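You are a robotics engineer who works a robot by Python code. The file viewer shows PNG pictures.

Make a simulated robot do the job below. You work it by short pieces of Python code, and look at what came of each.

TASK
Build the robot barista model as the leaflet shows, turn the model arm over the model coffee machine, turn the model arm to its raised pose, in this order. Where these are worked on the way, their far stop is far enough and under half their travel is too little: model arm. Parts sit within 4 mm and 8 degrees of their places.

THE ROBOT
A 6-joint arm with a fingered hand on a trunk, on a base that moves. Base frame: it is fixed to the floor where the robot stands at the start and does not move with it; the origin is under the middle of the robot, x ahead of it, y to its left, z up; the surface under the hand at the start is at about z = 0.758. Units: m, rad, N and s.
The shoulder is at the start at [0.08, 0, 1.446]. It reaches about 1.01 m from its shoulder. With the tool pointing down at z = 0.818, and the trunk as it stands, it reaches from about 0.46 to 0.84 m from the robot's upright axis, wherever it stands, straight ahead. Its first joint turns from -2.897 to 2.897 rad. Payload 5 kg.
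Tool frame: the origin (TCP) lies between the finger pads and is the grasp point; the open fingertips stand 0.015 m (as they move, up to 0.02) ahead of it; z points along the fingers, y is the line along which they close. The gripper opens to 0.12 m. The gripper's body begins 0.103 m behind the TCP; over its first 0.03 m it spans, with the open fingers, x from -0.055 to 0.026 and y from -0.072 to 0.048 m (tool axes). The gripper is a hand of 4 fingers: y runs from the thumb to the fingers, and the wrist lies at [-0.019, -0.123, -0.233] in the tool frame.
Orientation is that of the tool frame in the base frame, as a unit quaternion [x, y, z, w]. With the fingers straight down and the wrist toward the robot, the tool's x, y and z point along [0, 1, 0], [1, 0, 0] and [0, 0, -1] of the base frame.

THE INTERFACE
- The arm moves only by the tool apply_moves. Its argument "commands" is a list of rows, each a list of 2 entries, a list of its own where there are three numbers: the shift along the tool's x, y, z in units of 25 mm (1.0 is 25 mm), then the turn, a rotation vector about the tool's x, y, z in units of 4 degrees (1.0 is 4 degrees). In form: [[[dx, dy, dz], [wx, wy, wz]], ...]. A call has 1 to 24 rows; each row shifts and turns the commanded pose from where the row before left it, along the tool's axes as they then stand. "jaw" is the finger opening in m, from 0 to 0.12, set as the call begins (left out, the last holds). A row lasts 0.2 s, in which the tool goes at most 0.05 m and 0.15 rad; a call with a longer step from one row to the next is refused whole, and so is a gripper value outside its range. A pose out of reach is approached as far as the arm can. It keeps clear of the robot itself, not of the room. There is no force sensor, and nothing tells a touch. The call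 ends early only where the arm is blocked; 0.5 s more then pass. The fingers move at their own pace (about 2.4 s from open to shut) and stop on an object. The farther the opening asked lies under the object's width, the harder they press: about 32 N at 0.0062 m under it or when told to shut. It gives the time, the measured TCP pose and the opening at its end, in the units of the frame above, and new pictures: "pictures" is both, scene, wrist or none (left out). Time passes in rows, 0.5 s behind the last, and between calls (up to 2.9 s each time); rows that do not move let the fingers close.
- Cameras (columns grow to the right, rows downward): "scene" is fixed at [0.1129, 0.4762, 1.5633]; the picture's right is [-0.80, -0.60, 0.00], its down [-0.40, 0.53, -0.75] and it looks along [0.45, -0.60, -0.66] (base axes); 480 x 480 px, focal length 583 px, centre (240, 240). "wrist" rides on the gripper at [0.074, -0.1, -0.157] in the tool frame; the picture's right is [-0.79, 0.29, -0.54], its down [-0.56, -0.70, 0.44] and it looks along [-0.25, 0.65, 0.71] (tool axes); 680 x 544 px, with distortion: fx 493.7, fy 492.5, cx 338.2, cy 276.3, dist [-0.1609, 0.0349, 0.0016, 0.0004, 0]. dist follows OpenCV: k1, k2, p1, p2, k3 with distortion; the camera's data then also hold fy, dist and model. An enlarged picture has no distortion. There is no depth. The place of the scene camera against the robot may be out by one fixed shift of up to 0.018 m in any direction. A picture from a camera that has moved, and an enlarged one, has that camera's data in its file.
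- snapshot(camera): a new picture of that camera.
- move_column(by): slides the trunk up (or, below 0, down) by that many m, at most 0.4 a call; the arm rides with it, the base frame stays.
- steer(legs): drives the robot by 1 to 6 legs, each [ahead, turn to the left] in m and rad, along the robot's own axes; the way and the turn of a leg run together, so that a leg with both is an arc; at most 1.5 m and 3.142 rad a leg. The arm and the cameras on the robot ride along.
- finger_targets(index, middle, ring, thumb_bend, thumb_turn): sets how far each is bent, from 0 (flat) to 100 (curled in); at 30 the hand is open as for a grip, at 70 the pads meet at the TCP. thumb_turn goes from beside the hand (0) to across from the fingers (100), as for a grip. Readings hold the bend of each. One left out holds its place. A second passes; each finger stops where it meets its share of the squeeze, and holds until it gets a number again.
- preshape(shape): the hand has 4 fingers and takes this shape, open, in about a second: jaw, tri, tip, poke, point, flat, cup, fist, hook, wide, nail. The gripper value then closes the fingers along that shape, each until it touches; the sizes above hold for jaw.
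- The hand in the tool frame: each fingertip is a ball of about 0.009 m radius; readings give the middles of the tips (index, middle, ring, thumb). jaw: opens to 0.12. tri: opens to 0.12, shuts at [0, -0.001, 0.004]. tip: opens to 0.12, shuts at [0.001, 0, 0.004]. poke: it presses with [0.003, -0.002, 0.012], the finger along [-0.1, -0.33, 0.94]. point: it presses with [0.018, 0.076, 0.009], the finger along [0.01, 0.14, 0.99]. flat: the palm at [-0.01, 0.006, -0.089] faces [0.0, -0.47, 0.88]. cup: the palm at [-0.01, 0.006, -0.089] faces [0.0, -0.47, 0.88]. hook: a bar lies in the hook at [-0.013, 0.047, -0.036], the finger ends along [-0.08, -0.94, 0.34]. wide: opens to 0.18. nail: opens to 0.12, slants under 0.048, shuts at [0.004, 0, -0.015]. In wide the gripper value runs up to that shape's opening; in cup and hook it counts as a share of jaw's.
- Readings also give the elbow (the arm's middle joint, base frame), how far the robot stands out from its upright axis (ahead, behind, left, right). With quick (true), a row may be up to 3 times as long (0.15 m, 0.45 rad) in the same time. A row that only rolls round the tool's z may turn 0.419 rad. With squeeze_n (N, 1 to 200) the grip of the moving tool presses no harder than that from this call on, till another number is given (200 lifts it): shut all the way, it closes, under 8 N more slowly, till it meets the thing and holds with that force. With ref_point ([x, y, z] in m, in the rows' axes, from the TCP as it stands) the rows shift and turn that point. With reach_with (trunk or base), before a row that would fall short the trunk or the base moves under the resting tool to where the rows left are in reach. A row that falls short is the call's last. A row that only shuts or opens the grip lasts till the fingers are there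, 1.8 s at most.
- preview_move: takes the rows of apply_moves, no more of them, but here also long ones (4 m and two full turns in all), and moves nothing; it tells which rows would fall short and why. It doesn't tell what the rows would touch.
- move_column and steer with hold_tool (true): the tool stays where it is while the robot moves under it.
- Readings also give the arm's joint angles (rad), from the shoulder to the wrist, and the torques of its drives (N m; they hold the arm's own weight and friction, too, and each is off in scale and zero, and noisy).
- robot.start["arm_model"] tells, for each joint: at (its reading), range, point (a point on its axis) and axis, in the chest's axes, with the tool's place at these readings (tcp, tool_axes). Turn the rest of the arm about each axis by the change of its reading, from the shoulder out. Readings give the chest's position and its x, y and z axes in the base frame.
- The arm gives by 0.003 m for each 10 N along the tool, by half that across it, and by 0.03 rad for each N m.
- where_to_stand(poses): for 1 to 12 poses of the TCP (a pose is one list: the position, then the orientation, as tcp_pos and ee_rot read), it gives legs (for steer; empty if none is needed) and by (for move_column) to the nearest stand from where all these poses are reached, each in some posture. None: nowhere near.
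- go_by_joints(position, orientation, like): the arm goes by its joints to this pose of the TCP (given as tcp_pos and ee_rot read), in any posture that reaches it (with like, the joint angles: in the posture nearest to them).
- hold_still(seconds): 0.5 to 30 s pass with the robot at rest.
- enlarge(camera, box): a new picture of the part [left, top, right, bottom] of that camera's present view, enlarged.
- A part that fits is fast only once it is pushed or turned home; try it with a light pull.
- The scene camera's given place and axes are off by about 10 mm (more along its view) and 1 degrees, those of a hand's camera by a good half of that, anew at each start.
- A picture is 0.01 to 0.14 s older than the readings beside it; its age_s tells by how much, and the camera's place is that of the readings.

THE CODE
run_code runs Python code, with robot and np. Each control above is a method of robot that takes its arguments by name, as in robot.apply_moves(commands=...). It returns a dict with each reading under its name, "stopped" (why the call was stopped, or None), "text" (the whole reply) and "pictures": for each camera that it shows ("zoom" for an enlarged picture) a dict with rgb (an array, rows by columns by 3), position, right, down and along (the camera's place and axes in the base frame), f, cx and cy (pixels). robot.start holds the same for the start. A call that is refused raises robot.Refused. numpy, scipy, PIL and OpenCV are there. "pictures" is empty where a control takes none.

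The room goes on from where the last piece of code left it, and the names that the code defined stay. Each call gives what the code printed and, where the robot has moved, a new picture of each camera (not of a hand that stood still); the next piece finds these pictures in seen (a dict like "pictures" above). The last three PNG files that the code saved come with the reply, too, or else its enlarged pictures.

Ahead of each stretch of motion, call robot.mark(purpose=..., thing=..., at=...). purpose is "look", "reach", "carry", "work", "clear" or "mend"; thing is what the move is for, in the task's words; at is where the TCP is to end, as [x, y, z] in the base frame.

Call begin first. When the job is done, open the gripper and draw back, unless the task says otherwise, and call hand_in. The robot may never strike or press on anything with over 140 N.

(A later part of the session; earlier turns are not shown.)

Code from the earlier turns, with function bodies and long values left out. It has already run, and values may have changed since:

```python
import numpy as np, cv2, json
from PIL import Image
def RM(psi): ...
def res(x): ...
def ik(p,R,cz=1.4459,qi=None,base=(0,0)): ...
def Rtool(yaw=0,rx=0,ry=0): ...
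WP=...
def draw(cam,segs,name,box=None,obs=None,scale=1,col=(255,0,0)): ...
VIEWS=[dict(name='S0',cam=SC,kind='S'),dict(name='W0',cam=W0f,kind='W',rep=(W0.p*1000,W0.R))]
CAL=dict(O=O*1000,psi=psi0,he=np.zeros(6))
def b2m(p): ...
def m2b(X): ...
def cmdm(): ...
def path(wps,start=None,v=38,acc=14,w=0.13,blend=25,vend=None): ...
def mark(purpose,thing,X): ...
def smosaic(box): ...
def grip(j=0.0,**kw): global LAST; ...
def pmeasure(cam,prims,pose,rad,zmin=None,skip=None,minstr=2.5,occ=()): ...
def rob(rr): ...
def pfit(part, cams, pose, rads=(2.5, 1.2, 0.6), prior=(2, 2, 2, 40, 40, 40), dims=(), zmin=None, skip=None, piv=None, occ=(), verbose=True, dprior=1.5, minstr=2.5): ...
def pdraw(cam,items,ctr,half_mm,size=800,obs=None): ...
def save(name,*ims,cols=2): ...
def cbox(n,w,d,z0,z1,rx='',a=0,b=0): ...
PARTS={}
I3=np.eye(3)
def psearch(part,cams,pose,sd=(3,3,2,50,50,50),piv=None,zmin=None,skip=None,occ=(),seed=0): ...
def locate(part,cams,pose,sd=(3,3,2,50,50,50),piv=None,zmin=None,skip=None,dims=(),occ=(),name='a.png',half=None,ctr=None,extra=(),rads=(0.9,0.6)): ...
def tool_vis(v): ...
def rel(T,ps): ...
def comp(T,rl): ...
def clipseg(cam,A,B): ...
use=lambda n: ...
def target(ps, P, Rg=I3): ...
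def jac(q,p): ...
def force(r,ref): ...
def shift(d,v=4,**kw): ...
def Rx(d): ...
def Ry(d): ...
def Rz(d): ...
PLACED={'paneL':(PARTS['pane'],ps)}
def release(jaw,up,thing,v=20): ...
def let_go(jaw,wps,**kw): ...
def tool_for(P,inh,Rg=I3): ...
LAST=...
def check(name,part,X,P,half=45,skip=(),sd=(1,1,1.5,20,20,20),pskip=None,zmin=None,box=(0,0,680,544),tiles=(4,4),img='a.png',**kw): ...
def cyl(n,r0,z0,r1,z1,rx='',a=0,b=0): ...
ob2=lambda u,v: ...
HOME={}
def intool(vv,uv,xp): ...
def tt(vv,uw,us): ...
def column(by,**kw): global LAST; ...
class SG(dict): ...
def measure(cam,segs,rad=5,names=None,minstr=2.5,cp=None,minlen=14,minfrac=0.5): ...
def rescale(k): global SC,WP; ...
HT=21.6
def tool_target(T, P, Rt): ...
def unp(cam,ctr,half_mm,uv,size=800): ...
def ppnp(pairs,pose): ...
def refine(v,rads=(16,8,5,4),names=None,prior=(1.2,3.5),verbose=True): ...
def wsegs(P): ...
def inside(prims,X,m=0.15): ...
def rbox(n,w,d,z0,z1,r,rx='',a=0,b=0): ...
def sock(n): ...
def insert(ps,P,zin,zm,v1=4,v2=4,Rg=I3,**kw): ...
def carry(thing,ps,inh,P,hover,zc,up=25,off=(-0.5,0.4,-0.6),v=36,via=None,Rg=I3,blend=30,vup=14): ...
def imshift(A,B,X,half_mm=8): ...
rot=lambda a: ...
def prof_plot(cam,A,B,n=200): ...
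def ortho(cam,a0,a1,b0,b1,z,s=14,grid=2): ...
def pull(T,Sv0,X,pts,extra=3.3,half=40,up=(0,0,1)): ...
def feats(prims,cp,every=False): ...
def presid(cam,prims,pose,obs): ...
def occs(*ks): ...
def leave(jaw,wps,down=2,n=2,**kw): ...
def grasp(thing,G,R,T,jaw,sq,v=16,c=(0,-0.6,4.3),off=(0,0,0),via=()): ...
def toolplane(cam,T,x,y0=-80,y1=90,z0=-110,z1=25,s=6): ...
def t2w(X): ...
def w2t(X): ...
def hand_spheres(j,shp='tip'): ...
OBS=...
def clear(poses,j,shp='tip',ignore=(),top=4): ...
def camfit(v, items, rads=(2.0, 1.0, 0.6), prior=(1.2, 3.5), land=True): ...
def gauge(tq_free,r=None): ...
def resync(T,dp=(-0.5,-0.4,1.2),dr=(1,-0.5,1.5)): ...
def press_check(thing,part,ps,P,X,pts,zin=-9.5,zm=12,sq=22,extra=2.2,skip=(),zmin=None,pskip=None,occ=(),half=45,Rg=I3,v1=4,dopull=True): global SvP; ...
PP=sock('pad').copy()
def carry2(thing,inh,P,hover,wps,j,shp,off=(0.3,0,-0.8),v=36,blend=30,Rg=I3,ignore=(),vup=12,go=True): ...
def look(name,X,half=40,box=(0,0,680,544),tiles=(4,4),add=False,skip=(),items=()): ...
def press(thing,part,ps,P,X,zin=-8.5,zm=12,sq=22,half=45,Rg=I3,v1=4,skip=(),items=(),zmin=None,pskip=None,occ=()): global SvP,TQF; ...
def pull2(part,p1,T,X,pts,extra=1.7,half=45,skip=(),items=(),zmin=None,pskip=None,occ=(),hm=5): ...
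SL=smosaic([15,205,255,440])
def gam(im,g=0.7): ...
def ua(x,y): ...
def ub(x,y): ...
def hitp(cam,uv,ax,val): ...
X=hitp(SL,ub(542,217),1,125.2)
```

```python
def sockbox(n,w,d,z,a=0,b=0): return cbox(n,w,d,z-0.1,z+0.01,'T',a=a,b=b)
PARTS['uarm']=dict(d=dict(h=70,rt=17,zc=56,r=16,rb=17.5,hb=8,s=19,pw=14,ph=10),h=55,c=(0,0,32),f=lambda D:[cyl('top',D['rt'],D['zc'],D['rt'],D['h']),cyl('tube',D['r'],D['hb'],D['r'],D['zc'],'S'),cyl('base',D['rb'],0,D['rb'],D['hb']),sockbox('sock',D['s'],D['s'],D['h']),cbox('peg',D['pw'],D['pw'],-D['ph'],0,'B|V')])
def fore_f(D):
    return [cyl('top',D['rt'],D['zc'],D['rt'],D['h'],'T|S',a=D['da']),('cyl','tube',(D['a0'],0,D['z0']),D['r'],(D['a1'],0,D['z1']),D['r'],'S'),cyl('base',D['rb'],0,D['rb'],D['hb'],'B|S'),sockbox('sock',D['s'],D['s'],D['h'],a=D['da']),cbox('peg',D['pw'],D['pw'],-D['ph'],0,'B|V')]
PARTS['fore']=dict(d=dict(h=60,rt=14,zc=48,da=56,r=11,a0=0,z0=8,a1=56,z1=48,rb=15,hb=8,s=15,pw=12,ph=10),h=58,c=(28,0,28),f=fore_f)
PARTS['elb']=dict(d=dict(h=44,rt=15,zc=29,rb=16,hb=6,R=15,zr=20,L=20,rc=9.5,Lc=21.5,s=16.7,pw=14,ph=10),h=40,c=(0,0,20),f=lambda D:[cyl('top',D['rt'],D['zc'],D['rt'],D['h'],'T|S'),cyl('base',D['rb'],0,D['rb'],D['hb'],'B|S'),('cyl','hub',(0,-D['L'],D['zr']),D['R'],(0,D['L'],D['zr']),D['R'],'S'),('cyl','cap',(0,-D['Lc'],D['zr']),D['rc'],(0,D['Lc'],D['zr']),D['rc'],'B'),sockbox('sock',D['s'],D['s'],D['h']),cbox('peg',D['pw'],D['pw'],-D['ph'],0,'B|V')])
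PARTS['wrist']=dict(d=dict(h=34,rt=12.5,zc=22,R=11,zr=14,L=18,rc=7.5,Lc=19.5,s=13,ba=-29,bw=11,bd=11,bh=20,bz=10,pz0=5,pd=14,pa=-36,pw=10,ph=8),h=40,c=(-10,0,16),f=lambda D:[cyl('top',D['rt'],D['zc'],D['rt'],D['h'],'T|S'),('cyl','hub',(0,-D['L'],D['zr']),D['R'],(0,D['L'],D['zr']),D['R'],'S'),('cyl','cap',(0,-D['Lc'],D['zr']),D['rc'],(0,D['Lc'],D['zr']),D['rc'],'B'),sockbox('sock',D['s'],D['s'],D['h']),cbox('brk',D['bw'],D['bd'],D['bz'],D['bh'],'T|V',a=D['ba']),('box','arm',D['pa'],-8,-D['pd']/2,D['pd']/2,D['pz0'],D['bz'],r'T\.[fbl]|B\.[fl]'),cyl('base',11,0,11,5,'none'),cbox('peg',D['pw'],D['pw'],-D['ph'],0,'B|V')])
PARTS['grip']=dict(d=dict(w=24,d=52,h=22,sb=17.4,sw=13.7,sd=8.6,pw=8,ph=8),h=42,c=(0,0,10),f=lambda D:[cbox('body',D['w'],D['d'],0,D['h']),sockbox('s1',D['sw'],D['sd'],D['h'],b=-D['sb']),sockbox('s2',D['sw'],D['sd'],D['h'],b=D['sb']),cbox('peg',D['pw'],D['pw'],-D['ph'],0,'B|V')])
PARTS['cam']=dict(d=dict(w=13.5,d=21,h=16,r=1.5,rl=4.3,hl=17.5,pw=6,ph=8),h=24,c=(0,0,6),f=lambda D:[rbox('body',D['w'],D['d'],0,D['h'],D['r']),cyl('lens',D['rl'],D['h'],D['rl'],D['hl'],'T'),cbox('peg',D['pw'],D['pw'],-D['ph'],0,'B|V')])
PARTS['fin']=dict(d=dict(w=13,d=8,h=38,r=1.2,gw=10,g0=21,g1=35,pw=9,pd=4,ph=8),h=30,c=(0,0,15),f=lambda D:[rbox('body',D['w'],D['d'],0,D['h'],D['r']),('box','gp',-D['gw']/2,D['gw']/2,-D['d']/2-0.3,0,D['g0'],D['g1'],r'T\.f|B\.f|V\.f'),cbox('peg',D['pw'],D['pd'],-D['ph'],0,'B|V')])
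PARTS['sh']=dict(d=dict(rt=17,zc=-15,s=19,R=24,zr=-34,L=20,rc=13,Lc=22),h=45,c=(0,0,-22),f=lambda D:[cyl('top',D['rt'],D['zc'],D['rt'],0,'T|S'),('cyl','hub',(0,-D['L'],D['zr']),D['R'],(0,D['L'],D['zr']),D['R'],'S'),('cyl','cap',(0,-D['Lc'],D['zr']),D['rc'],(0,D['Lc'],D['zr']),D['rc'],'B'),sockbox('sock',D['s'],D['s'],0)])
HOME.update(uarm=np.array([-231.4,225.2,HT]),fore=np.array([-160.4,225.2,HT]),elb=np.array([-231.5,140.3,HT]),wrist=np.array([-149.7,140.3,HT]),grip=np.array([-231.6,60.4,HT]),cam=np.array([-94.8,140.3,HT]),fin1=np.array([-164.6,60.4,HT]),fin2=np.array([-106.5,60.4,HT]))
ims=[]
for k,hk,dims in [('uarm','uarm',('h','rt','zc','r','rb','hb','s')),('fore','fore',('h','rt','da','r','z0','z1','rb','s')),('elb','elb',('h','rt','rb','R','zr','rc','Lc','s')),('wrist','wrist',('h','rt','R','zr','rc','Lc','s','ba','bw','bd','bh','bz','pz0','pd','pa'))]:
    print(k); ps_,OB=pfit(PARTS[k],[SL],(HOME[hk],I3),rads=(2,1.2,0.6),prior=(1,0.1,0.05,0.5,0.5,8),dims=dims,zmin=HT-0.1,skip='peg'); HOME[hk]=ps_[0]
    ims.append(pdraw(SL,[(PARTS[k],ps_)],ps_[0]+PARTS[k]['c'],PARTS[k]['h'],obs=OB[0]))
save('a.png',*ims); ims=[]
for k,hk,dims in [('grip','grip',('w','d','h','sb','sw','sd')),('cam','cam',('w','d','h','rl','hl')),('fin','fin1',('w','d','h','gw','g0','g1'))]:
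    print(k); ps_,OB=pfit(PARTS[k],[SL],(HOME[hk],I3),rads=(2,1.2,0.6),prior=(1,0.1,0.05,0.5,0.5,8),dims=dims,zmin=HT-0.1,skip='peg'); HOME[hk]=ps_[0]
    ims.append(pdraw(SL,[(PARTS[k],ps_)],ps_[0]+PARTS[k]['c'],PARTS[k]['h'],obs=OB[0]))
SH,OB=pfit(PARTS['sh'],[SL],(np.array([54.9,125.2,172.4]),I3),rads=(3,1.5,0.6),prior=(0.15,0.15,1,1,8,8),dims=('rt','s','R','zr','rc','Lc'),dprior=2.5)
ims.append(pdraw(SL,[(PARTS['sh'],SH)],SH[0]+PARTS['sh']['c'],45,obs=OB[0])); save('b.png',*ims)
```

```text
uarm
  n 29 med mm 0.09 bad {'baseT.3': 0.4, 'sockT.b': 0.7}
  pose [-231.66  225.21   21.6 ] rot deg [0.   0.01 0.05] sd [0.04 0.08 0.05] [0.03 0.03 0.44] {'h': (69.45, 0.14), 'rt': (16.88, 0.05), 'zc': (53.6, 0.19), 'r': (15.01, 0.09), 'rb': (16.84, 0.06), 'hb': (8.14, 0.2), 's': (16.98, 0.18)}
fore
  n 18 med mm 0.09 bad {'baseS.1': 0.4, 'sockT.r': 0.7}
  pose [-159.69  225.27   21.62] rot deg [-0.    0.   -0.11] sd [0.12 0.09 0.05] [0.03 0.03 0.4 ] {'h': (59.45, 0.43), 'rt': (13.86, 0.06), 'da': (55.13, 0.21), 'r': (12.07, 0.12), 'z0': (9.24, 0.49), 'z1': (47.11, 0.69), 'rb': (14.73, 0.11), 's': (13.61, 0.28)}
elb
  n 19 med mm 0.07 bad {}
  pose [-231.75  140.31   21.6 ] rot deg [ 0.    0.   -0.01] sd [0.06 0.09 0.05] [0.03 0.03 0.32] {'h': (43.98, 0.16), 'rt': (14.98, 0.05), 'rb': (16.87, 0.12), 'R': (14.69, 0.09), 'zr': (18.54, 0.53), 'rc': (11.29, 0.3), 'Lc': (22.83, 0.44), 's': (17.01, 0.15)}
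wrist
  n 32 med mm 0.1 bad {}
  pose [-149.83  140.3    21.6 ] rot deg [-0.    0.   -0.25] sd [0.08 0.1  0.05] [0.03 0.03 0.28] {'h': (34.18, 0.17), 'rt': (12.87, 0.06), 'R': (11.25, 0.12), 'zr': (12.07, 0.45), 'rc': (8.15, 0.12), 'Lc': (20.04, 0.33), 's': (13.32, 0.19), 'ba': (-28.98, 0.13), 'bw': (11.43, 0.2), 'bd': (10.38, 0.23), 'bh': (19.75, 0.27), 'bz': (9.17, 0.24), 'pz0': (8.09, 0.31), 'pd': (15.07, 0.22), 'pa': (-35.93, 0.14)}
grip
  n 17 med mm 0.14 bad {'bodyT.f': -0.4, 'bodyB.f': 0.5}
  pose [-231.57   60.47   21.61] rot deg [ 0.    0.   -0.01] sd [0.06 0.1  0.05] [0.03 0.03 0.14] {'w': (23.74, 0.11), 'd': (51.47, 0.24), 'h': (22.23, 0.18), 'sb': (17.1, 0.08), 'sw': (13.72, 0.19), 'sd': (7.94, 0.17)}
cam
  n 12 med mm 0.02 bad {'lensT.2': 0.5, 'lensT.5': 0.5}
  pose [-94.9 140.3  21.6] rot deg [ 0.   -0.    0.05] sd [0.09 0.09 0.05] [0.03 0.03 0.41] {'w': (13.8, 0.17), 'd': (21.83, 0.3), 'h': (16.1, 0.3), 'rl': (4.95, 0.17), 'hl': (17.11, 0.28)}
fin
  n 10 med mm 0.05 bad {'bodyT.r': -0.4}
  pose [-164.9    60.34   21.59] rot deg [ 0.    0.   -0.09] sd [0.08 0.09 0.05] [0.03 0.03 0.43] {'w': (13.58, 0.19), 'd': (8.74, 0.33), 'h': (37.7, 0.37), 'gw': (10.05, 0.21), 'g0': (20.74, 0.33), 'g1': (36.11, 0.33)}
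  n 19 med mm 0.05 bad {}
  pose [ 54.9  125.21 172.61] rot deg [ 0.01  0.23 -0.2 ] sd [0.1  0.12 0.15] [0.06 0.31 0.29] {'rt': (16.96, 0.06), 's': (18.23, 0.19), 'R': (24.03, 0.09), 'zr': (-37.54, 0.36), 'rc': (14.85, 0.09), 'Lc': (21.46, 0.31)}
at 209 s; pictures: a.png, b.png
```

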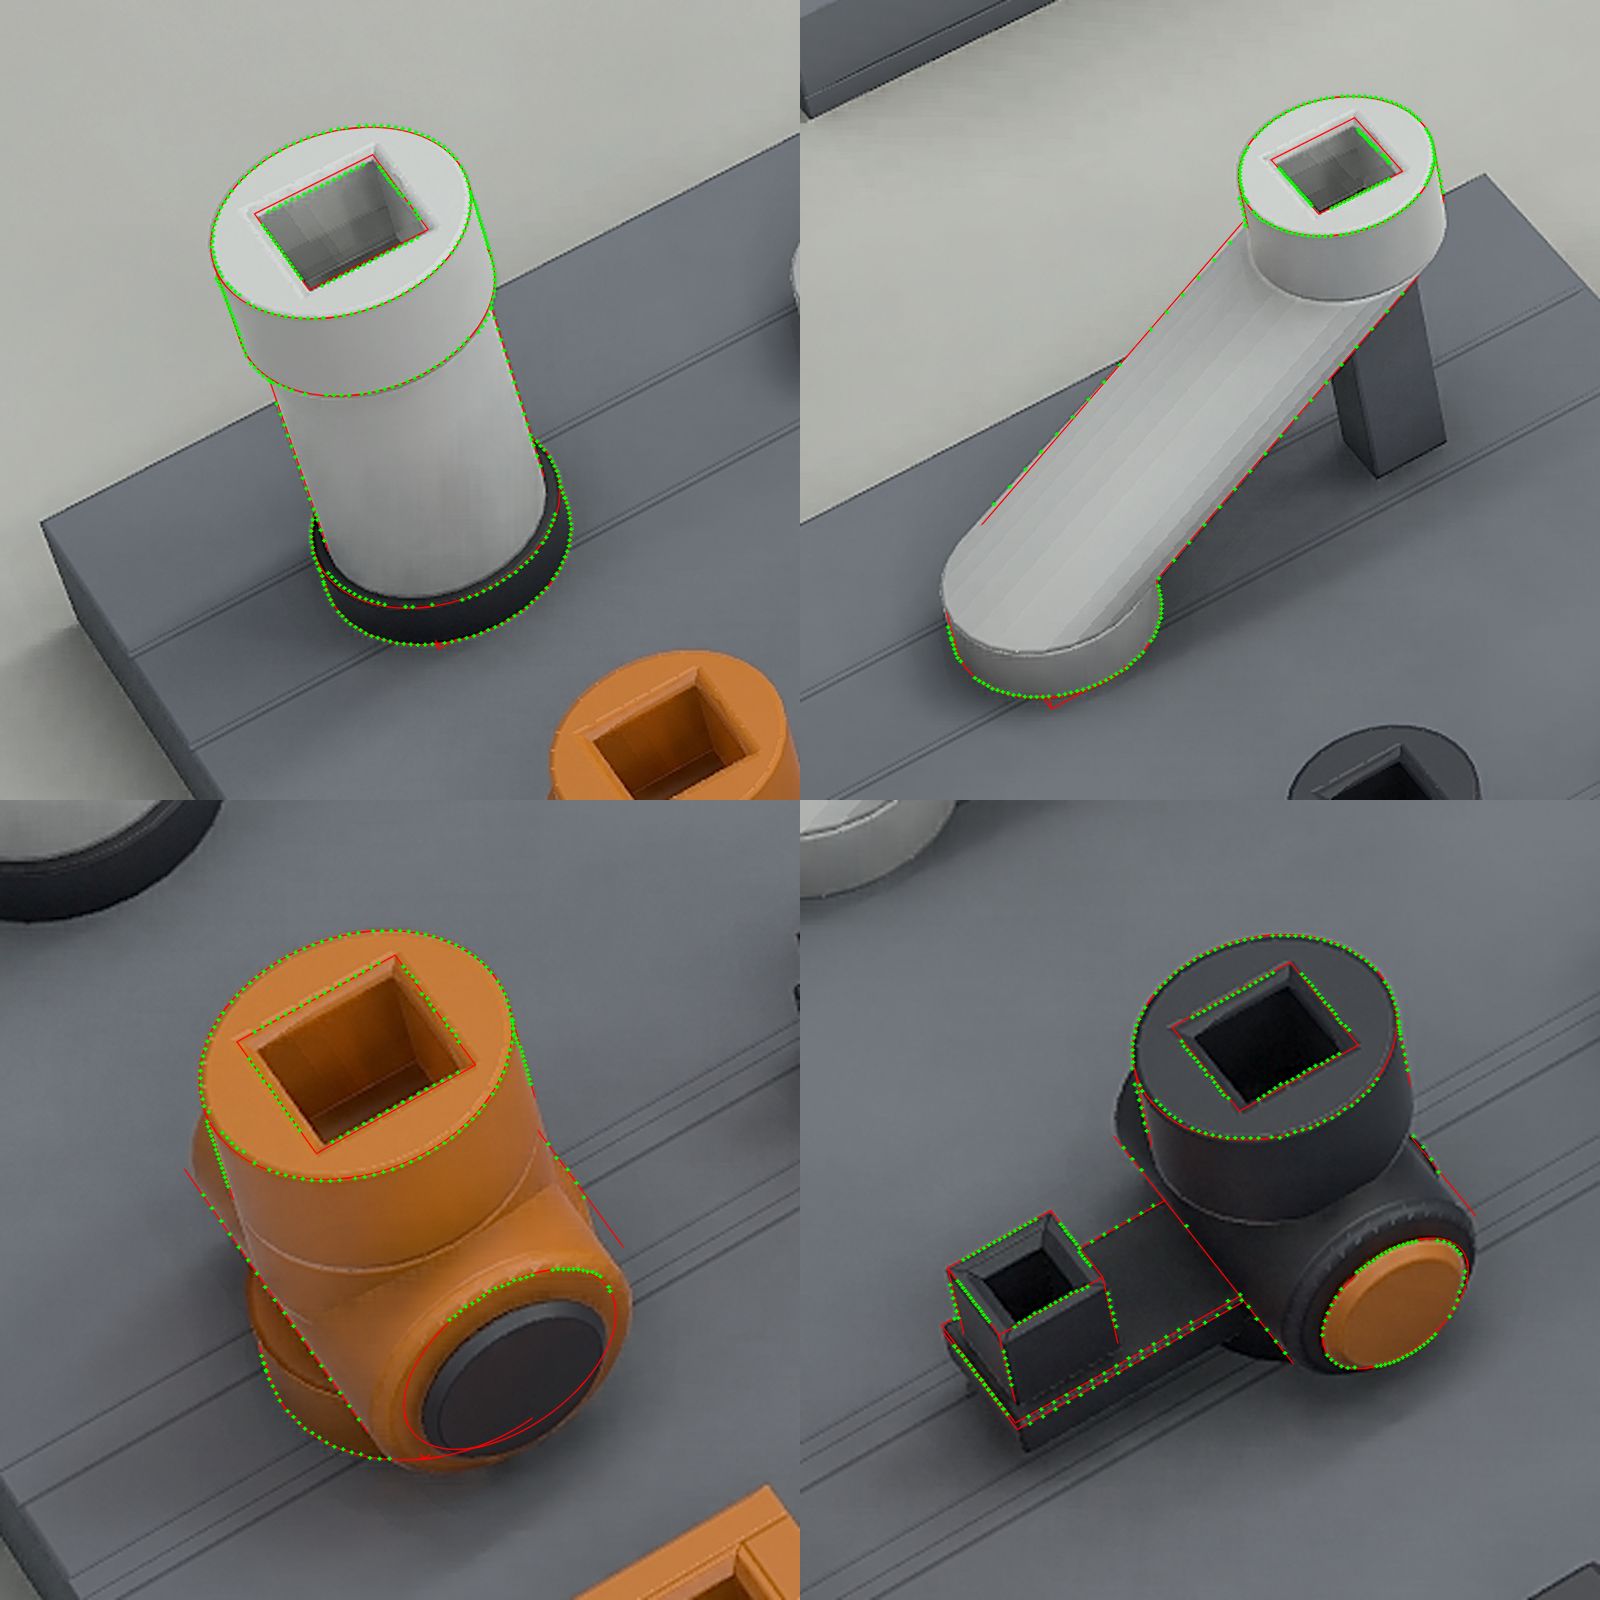

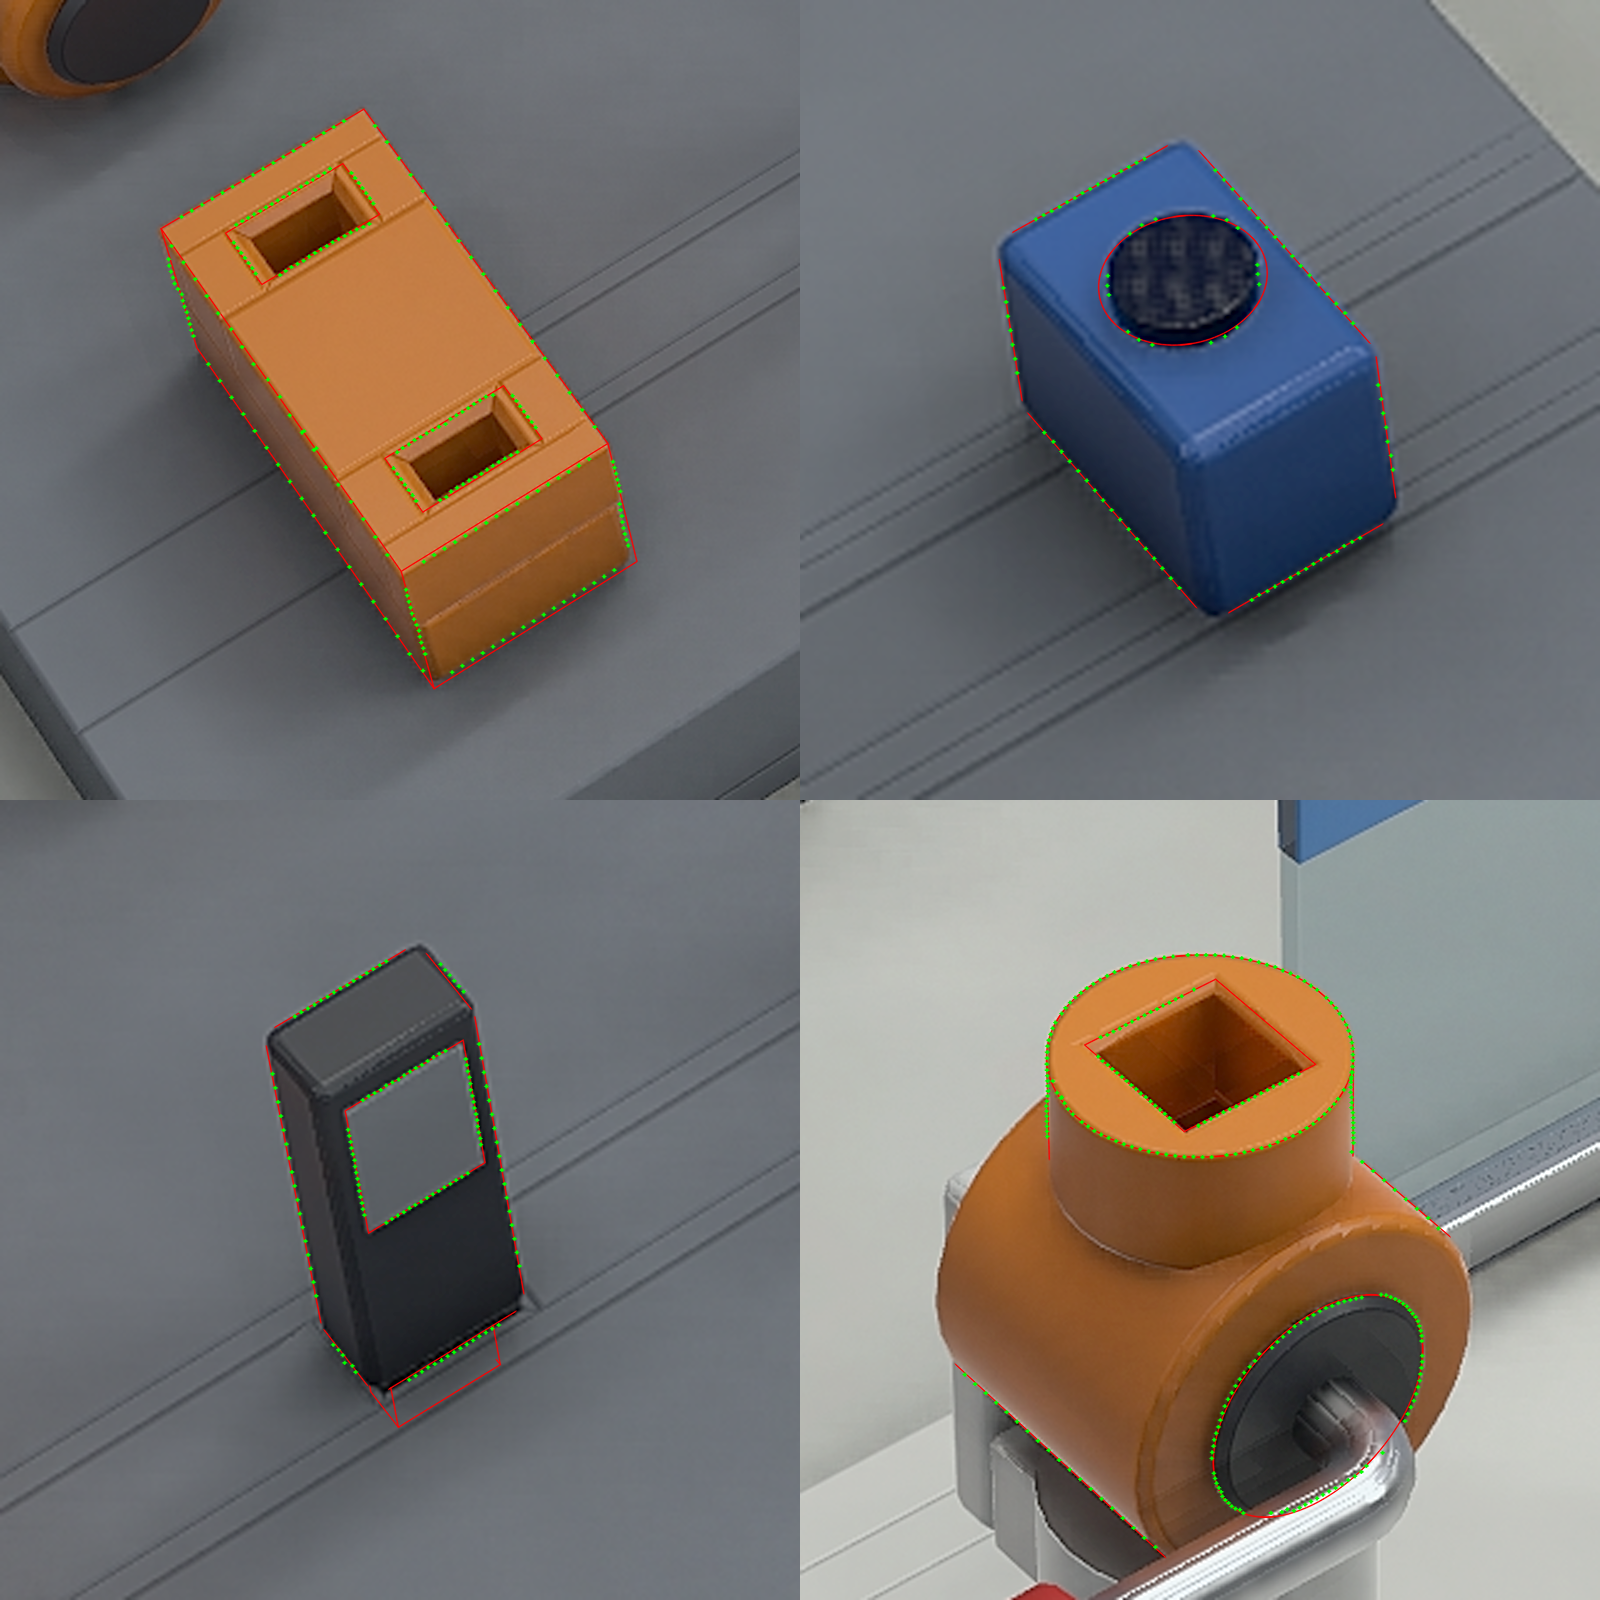

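```python
HOME['fin2']=np.array([-106.7,60.4,HT])
zs=SH[0][2]; TW=dict(uarm=np.array([54.9,125.2,zs]),elb=np.array([54.9,125.2,zs+69.7]),fore=np.array([54.9,125.2,zs+113.7]))
TW['wrist']=TW['fore']+[55.2,0,59.7]; TW['grip']=TW['wrist']+[0,0,34.1]; TW['cam']=TW['wrist']+[-29,0,19.9]; TW['fin1']=TW['grip']+[0,17.2,22.1]; TW['fin2']=TW['grip']+[0,-17.2,22.1]
GP=dict(uarm=(0,0,61),elb=(0,0,18.5),fore=(21,0,23),wrist=(0,0,12),grip=(0,0,12),cam=(0,0,9.5),fin1=(0,0,29),fin2=(0,0,29))
print(b2m(np.array([0,0,0.74])))
def tryik(k,R,cz,base=(0,0)):
    out=[]
    for P_,up in ((HOME[k],0),(TW[k],0),(TW[k],35)):
        X=P_+GP[k]-R@np.array([0,-1,4.])+[0,0,up]
        best=min((ik(m2b(X),RM(CAL['psi'])@R,cz,np.array(qi,float),base) for qi in ([0,0.3,0,1.6,0,-1.4,0],[0,0.3,0,1.6,0.6,-1.4,-1.2])),key=lambda a:a[1])
        qq,e=best; out.append(f"e{e*1000:.0f} q2 {qq[1]:.2f} q4 {qq[3]:.2f} q6 {qq[5]:.2f}")
    return ' | '.join(out)
for cz,base in ((1.40,(0,0)),(1.5,(0,0)),(1.555,(0,0)),(1.555,(-0.06,0))):
    print('chest',cz,base)
    for k in TW: print('  ',k,tryik(k,Ry(-30 if k=='fore' else 0)@Rtool(0,-1),cz,base))
```

```text
[ 108.8666 -457.6497   -0.4299]
chest 1.4 (0, 0)
   uarm e0 q2 0.48 q4 1.20 q6 -1.13 | e0 q2 0.17 q4 2.16 q6 -1.66 | e0 q2 0.22 q4 2.21 q6 -1.77
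   elb e0 q2 0.29 q4 1.37 q6 -1.15 | e0 q2 0.21 q4 2.20 q6 -1.74 | e0 q2 0.28 q4 2.24 q6 -1.85
   fore e0 q2 0.56 q4 0.90 q6 -1.20 | e0 q2 0.29 q4 2.18 q6 -1.81 | e0 q2 0.36 q4 2.21 q6 -1.89
   wrist e0 q2 0.18 q4 1.52 q6 -1.12 | e6 q2 0.40 q4 2.28 q6 -2.01 | e27 q2 0.43 q4 2.30 q6 -2.01
   grip e0 q2 0.14 q4 1.57 q6 -1.23 | e26 q2 0.43 q4 2.30 q6 -2.01 | e47 q2 0.47 q4 2.31 q6 -2.01
   cam e0 q2 0.12 q4 1.59 q6 -1.09 | e17 q2 0.41 q4 2.30 q6 -2.01 | e38 q2 0.45 q4 2.31 q6 -2.01
   fin1 e0 q2 0.03 q4 1.74 q6 -1.24 | e43 q2 0.51 q4 2.26 q6 -2.01 | e63 q2 0.56 q4 2.26 q6 -2.01
   fin2 e0 q2 -0.05 q4 1.83 q6 -1.20 | e56 q2 0.43 q4 2.37 q6 -2.01 | e76 q2 0.47 q4 2.38 q6 -2.01
chest 1.5 (0, 0)
   uarm e0 q2 0.54 q4 0.80 q6 -0.82 | e0 q2 0.05 q4 1.98 q6 -1.36 | e0 q2 0.08 q4 2.05 q6 -1.46
   elb e0 q2 0.34 q4 1.00 q6 -0.86 | e0 q2 0.07 q4 2.03 q6 -1.44 | e0 q2 0.11 q4 2.10 q6 -1.55
   fore e14 q2 0.76 q4 0.21 q6 -0.87 | e0 q2 0.14 q4 2.04 q6 -1.56 | e0 q2 0.18 q4 2.09 q6 -1.65
   wrist e0 q2 0.21 q4 1.17 q6 -0.83 | e0 q2 0.21 q4 2.19 q6 -1.73 | e0 q2 0.27 q4 2.23 q6 -1.84
   grip e0 q2 0.17 q4 1.23 q6 -0.96 | e0 q2 0.27 q4 2.23 q6 -1.84 | e0 q2 0.35 q4 2.26 q6 -1.94
   cam e0 q2 0.15 q4 1.25 q6 -0.80 | e0 q2 0.24 q4 2.21 q6 -1.79 | e0 q2 0.31 q4 2.25 q6 -1.89
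   fin1 e0 q2 0.05 q4 1.43 q6 -0.97 | e0 q2 0.38 q4 2.21 q6 -1.93 | e5 q2 0.45 q4 2.23 q6 -2.01
   fin2 e0 q2 -0.03 q4 1.52 q6 -0.93 | e0 q2 0.33 q4 2.31 q6 -1.98 | e16 q2 0.37 q4 2.34 q6 -2.01
chest 1.555 (0, 0)
   uarm e2 q2 0.75 q4 0.21 q6 -0.50 | e0 q2 0.01 q4 1.85 q6 -1.20 | e0 q2 0.03 q4 1.93 q6 -1.30
   elb e0 q2 0.45 q4 0.65 q6 -0.65 | e0 q2 0.02 q4 1.92 q6 -1.28 | e0 q2 0.05 q4 1.99 q6 -1.38
   fore e46 q2 0.70 q4 0.21 q6 -0.78 | e0 q2 0.08 q4 1.93 q6 -1.43 | e0 q2 0.11 q4 2.00 q6 -1.52
   wrist e0 q2 0.29 q4 0.89 q6 -0.64 | e0 q2 0.12 q4 2.10 q6 -1.57 | e0 q2 0.18 q4 2.16 q6 -1.67
   grip e0 q2 0.24 q4 0.96 q6 -0.79 | e0 q2 0.17 q4 2.16 q6 -1.67 | e0 q2 0.23 q4 2.20 q6 -1.78
   cam e0 q2 0.21 q4 0.99 q6 -0.62 | e0 q2 0.14 q4 2.14 q6 -1.62 | e0 q2 0.20 q4 2.19 q6 -1.73
   fin1 e0 q2 0.09 q4 1.21 q6 -0.82 | e0 q2 0.28 q4 2.16 q6 -1.77 | e0 q2 0.34 q4 2.19 q6 -1.87
   fin2 e0 q2 0.01 q4 1.31 q6 -0.77 | e0 q2 0.21 q4 2.26 q6 -1.81 | e0 q2 0.28 q4 2.30 q6 -1.92
chest 1.555 (-0.06, 0)
   uarm e44 q2 0.79 q4 0.21 q6 -0.46 | e0 q2 0.15 q4 1.68 q6 -1.17 | e0 q2 0.17 q4 1.76 q6 -1.27
   elb e20 q2 0.70 q4 0.21 q6 -0.46 | e0 q2 0.16 q4 1.74 q6 -1.25 | e0 q2 0.19 q4 1.82 q6 -1.35
   fore e82 q2 0.74 q4 0.21 q6 -0.71 | e0 q2 0.22 q4 1.75 q6 -1.39 | e0 q2 0.25 q4 1.82 q6 -1.47
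   wrist e0 q2 0.56 q4 0.42 q6 -0.47 | e0 q2 0.25 q4 1.93 q6 -1.52 | e0 q2 0.29 q4 1.99 q6 -1.62
   grip e0 q2 0.43 q4 0.65 q6 -0.67 | e0 q2 0.29 q4 1.98 q6 -1.61 | e0 q2 0.34 q4 2.03 q6 -1.71
   cam e0 q2 0.43 q4 0.64 q6 -0.50 | e0 q2 0.27 q4 1.96 q6 -1.57 | e0 q2 0.32 q4 2.01 q6 -1.66
   fin1 e0 q2 0.25 q4 1.00 q6 -0.75 | e0 q2 0.38 q4 1.98 q6 -1.70 | e0 q2 0.44 q4 2.01 q6 -1.79
   fin2 e0 q2 0.16 q4 1.12 q6 -0.72 | e0 q2 0.32 q4 2.09 q6 -1.74 | e0 q2 0.38 q4 2.12 q6 -1.84
at 209 s; pictures: none, as the robot has not moved
```

```python
zp=SH[0][2]+PARTS['sh']['d']['zr']; print(zp)
for p_ in [(143,860),(452,693),(690,560),(655,505)]: print(hitp(SL,ub(*p_),2,zp).round(1))
PARTS['lev']=dict(d=dict(a0=-102,a1=-54,r=9,rb=4.5),h=70,c=(-55,0,0),f=lambda D:[('cyl','red',(D['a0'],0,0),D['r'],(D['a1'],0,0),D['r'],''),('cyl','bar',(D['a1'],0,0),D['rb'],(-6,0,0),D['rb'],'S')])
X=hitp(SL,ub(143,860),2,zp)
PARTS['lev']['d'].update(a0=X[0]-54.9,a1=hitp(SL,ub(452,693),2,zp)[0]-54.9)
LV,OB=pfit(PARTS['lev'],[SL],(np.array([54.9,X[1],zp]),I3),rads=(2.5,1.2,0.6),prior=(0.05,2,0.3,1,10,3),dims=('a0','a1','r','rb'))
save('a.png',pdraw(SL,[(PARTS['lev'],LV)],LV[0]+[-50,0,0],70,obs=OB[0]))
print([ (v_['name'],v_['kind']) for v_ in VIEWS])
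```

```text
135.07084296804783
[-39.7  89.4 135.1]
[ 11.2  88.9 135.1]
[ 52.7  89.3 135.1]
[ 55.7 101.  135.1]
  n 13 med mm 0.15 bad {'redB.4': 0.4}
  pose [ 54.9   88.06 134.98] rot deg [-0.    0.75 -0.09] sd [0.05 0.29 0.29] [0.06 0.24 0.15] {'a0': (-95.44, 0.26), 'a1': (-45.71, 0.26), 'r': (8.9, 0.09), 'rb': (4.26, 0.1)}
[('S0', 'S'), ('W0', 'W'), ('W1', 'W'), ('W2', 'W'), ('W3', 'W'), ('W9', 'W'), ('W17', 'W'), ('W21', 'W')]
at 209 s; pictures: a.png
```

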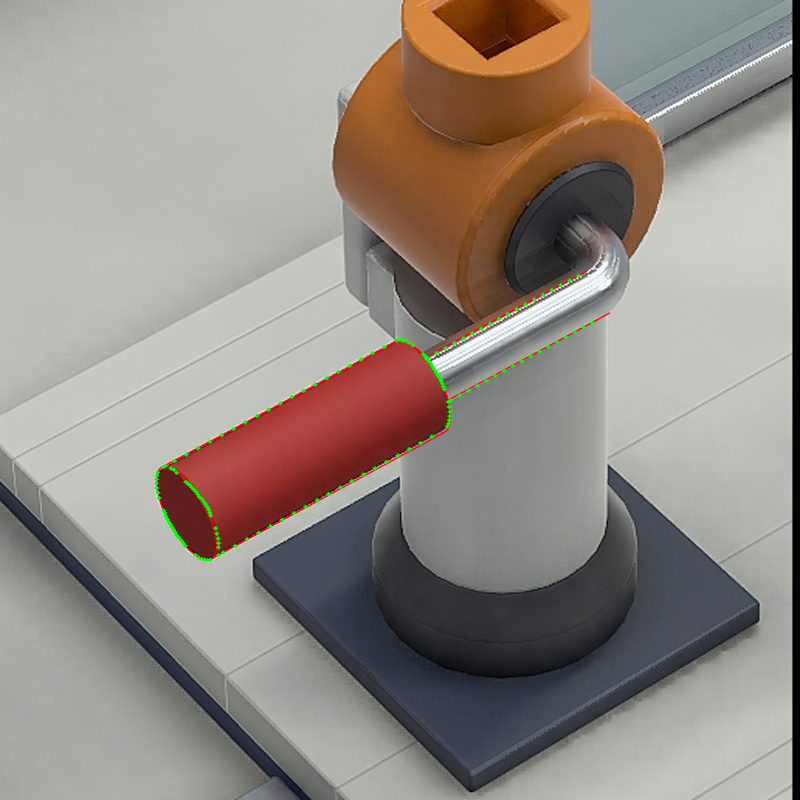

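```python
OBS['column']=(30,80,100,152,17,173); OBS['lever']=(-41,60,79,97,126,144); OBS['trayL']=(-274.3,-64.8,15,265.2,0,21.6)
OBS.update(uarmT=(-248.6,-214.6,208,242.2,21,91.2),foreT1=(-175,-140,210,240,21,52),foreT2=(-140,-90.5,211,239.5,21,81.3),elbT=(-248.7,-214.7,117,163.5,21,65.7),wristT=(-186,-136.8,120,160.6,21,55.8),camT=(-102,-88,129.3,151.3,21,39.2),gripT=(-243.6,-219.6,34.5,86.3,21,43.8),fin1T=(-171.8,-158,56,64.8,21,59.5),fin2T=(-113.6,-99.8,56,64.8,21,59.5))
PLACED['sh']=(PARTS['sh'],SH)
p,R=cmdm(); RU=Rtool(0,-1); pre=HOME['uarm']+[0,-0.5,65+30]
wps=[(p+[0,0,25],R,18),((178,42,150),R),((70,70,222),RU),((-170,190,185),RU),(pre,RU,18)]
ws=path(wps,start=(p-[0,0,1.5],R),blend=45); clear(ws[1:],54,'tri',top=6)
print([tuple(a.round().astype(int).tolist()) for a,b in ws])
```

```text
clearance [('column', (16.8, 'index', 6)), ('uarmT', (18.6, 'index', 20)), ('pad', (20.6, 'middle', 0)), ('plate', (31.1, 'thumb', 0)), ('elbT', (43.8, 'thumb', 20)), ('lever', (47.1, 'thumb', 11))] rows 21
[(196, 45, 46), (195, 45, 62), (192, 45, 80), (186, 43, 109), (176, 44, 137), (158, 47, 161), (133, 54, 180), (104, 61, 199), (77, 70, 212), (48, 81, 217), (18, 96, 214), (-14, 112, 209), (-47, 129, 204), (-80, 145, 199), (-112, 161, 194), (-142, 176, 189), (-168, 190, 178), (-190, 201, 162), (-203, 208, 149), (-214, 215, 137), (-225, 221, 124), (-232, 225, 117)]
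at 209 s; pictures: none, as the robot has not moved
```

```python
wps=[(p+[0,0,25],R,18),((182,40,155),R),((70,62,224),RU),((-175,192,185),RU),(pre,RU,18)]
mark('clear','blue pad',p+[0,0,60]); mark('reach','upper arm tube',pre-[0,0,30])
leave(0.054,wps,down=1.5,n=1,blend=45)
v,Sv,T=look('uarm0',HOME['uarm']+[0,0,40],50)
ps=locate(PARTS['uarm'],[Sv,v['cam']],(HOME['uarm'],I3),sd=(1,1,0.5,5,5,10),zmin=HT-0.1,skip='peg')
draw(v['cam'],{n:s for n,s in wsegs(WP).items() if n in v['obs']},'b.png',obs=v['obs'],scale=0.45);
```

```text
t=213.7 stop=None tcp=[-233.6  223.4  117.8] err=[-1.9 -1.3  1.2] rerr=[ 8.  0. -1.] open=53.2 chest=1.3983 q=[-0.312, 0.482, 0.0, 1.299, -0.361, -1.215, 0.593]
   tips [[11.7, 36.6, 4.7], [-11.5, 36.0, 4.5], [-33.0, -7.6, -65.8], [-0.2, -36.9, 2.8]] tq [-0.07, 23.54, -0.49, 10.42, -0.87, 1.32, 0.05]
uarm0 n 17 med 0.09 bad {'tlB.l#0': 3.7, 'tlB.l#1': 3.9} dp [-0.83  1.95 -1.48] dr [-2.6 -2.6 -1.8] sd [0.1  0.12 0.55 0.85 0.55 0.41]
  tool vis [-232.86  224.88  118.22] vs cmd [-1.2   0.16  1.62] [ 3.7 -3.5  1. ] vs read [0.7 1.5 0.5]
  search [-0.1  0.1  0.   1.9 -0.5 -3.7] score 0.41
  n 22 med mm 0.06 bad {'topT.1': -0.5, 'baseT.3': 0.4, 'baseT.4': -0.4, 'sockT.f': -0.4}
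  n 28 med mm 0.09 bad {'topT.1': -0.4, 'baseT.4': 0.5}
  pose [-231.75  225.23   21.73] rot deg [ 0.07 -0.07 -0.02] sd [0.05 0.07 0.12] [0.05 0.05 0.42] {}
at 214 s; pictures: scene, wrist, a.png, b.png
```

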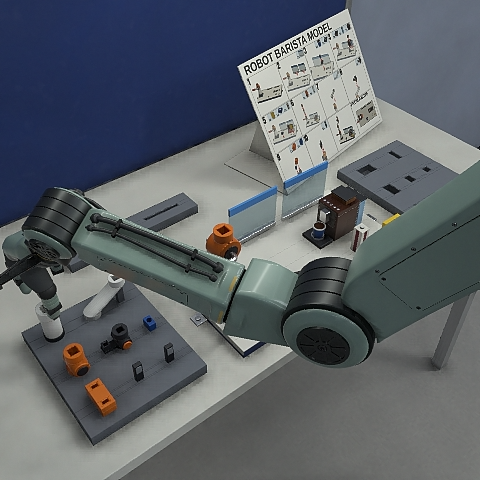

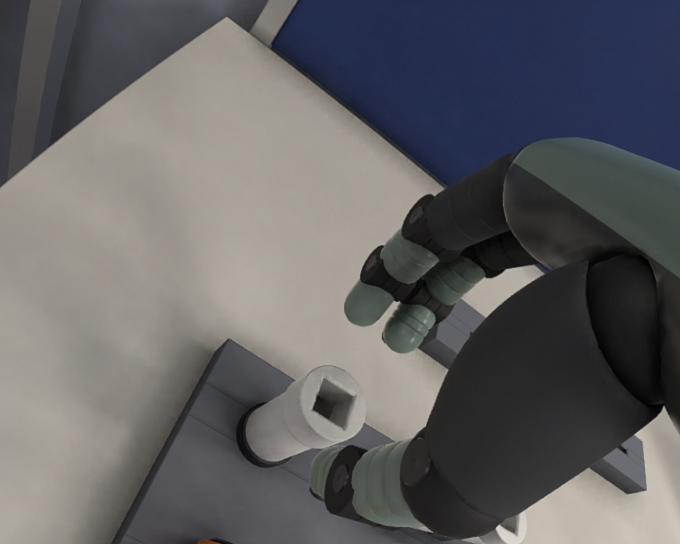

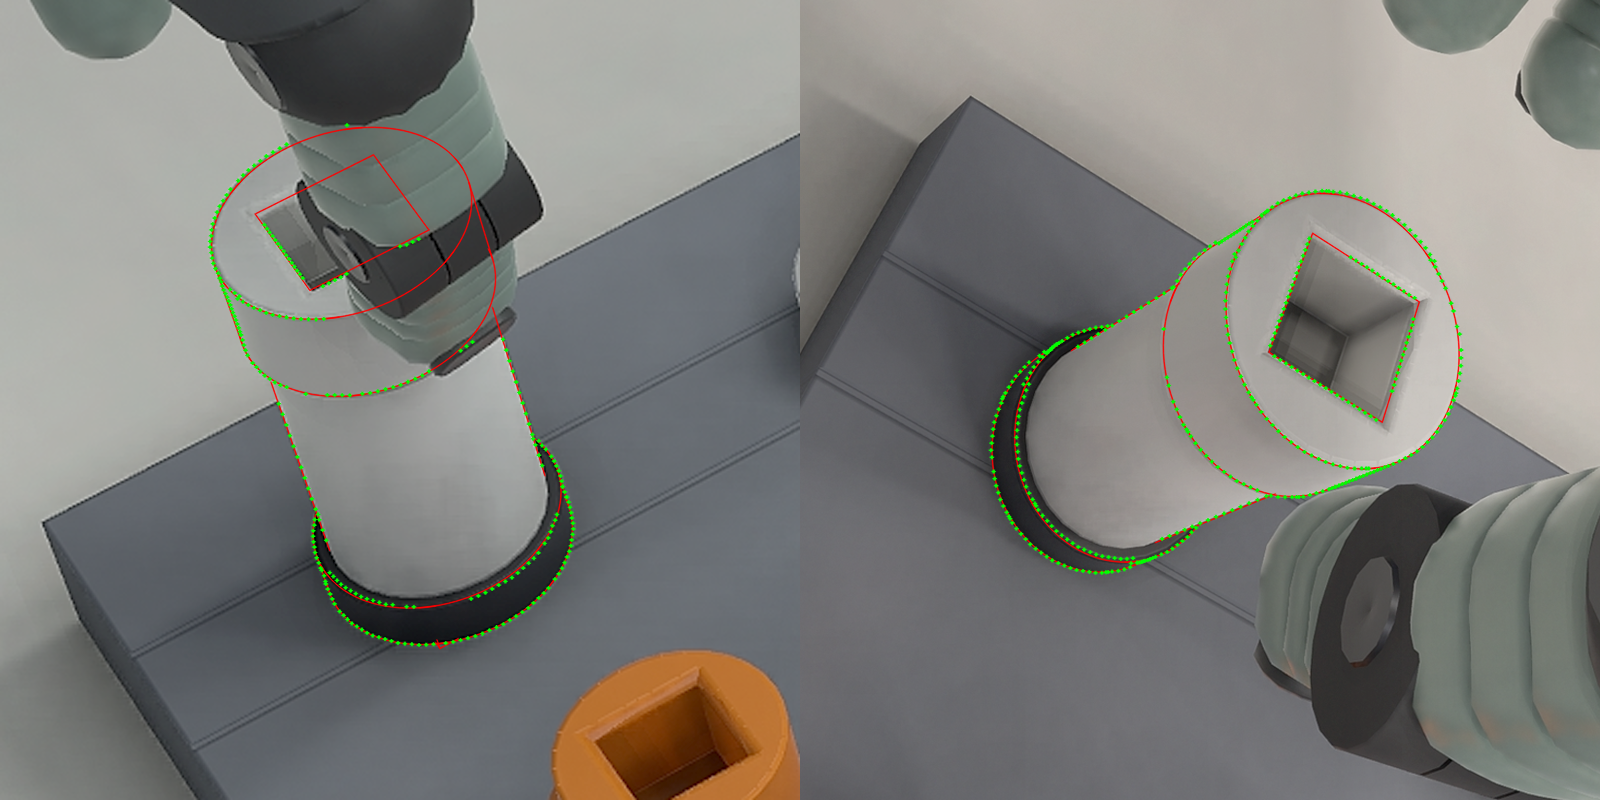

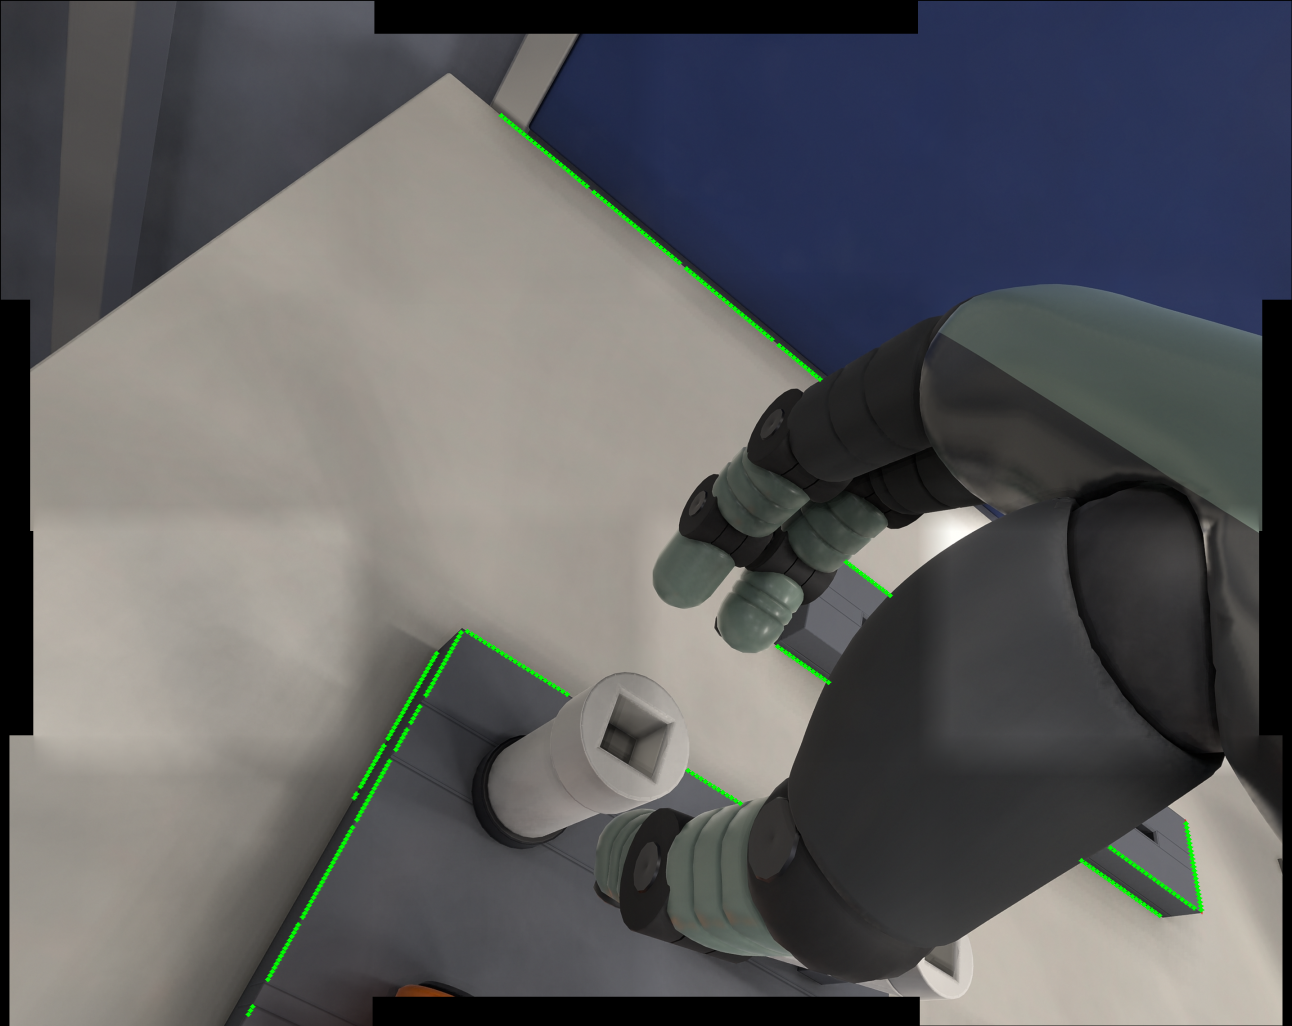

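```python
r=grasp('upper arm tube',[-231.7,225.2,82.0],RU,T,0.042,16,v=14,c=(0,0.4,4.0))
v,Sv,T=look('uarm1',HOME['uarm']+[0,0,40],50)
ps=locate(PARTS['uarm'],[Sv,v['cam']],ps,sd=(1,1,0.7,20,20,30),zmin=HT-0.1,skip='peg')
def tipsin(ps,T,idx=(0,1,3)): return [(ps[1].T@(T[0]+T[1]@np.array(LAST['fingertips'][i])*1000-ps[0])).round(1).tolist() for i in idx]
INH=rel(T,ps); print(tipsin(ps,T))
```

```text
t=214.6 stop=None tcp=[-230.8  223.3   86.9] err=[-0.3 -1.3  2.5] rerr=[ 1. -0.  3.] open=40.1 chest=1.3983 q=[-0.305, 0.475, 0.0, 1.222, -0.363, -1.136, 0.62]
   tips [[12.2, 28.1, 4.1], [-11.7, 27.5, 4.2], [-33.0, -7.6, -65.8], [0.8, -26.3, 1.0]] tq [0.4, 23.4, -0.63, 10.08, -0.93, 1.33, 0.09]
t=215.7 stop=None tcp=[-230.7  223.4   87.3] err=[-0.2 -1.1  2.9] rerr=[5. 5. 0.] open=26.0 chest=1.3983 q=[-0.305, 0.475, 0.0, 1.223, -0.363, -1.136, 0.62]
   tips [[11.3, 21.5, 4.8], [-12.2, 19.8, 3.6], [-33.0, -7.6, -65.8], [0.5, -24.7, 4.2]] tq [-0.13, 22.48, -0.39, 9.76, -0.77, 1.23, 0.14]
uarm1 n 12 med 0.07 bad {} dp [-0.18  1.4  -1.19] dr [-0.2 -2.5 -0.5] sd [0.08 0.15 0.53 0.82 0.52 0.43]
  tool vis [-230.44  224.05   87.96] vs cmd [ 0.05 -0.52  3.59] [2.3 0.2 1.7] vs read [0.3 0.6 0.7]
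  search [  0.1  -0.4   0.3  35.4   2.6 -13.5] score 0.3
  n 19 med mm 0.05 bad {'baseT.3': 0.4}
  n 26 med mm 0.1 bad {'topT.0': -0.4, 'baseT.4': 0.4, 'sockT.f': -0.5}
  pose [-231.72  224.64   22.23] rot deg [ 1.9   0.11 -0.43] sd [0.05 0.08 0.13] [0.07 0.06 0.7 ] {}
[[-10.3, 22.9, 60.6], [13.2, 21.4, 61.8], [0.8, -23.2, 61.9]]
at 216 s; pictures: scene, wrist, a.png
```

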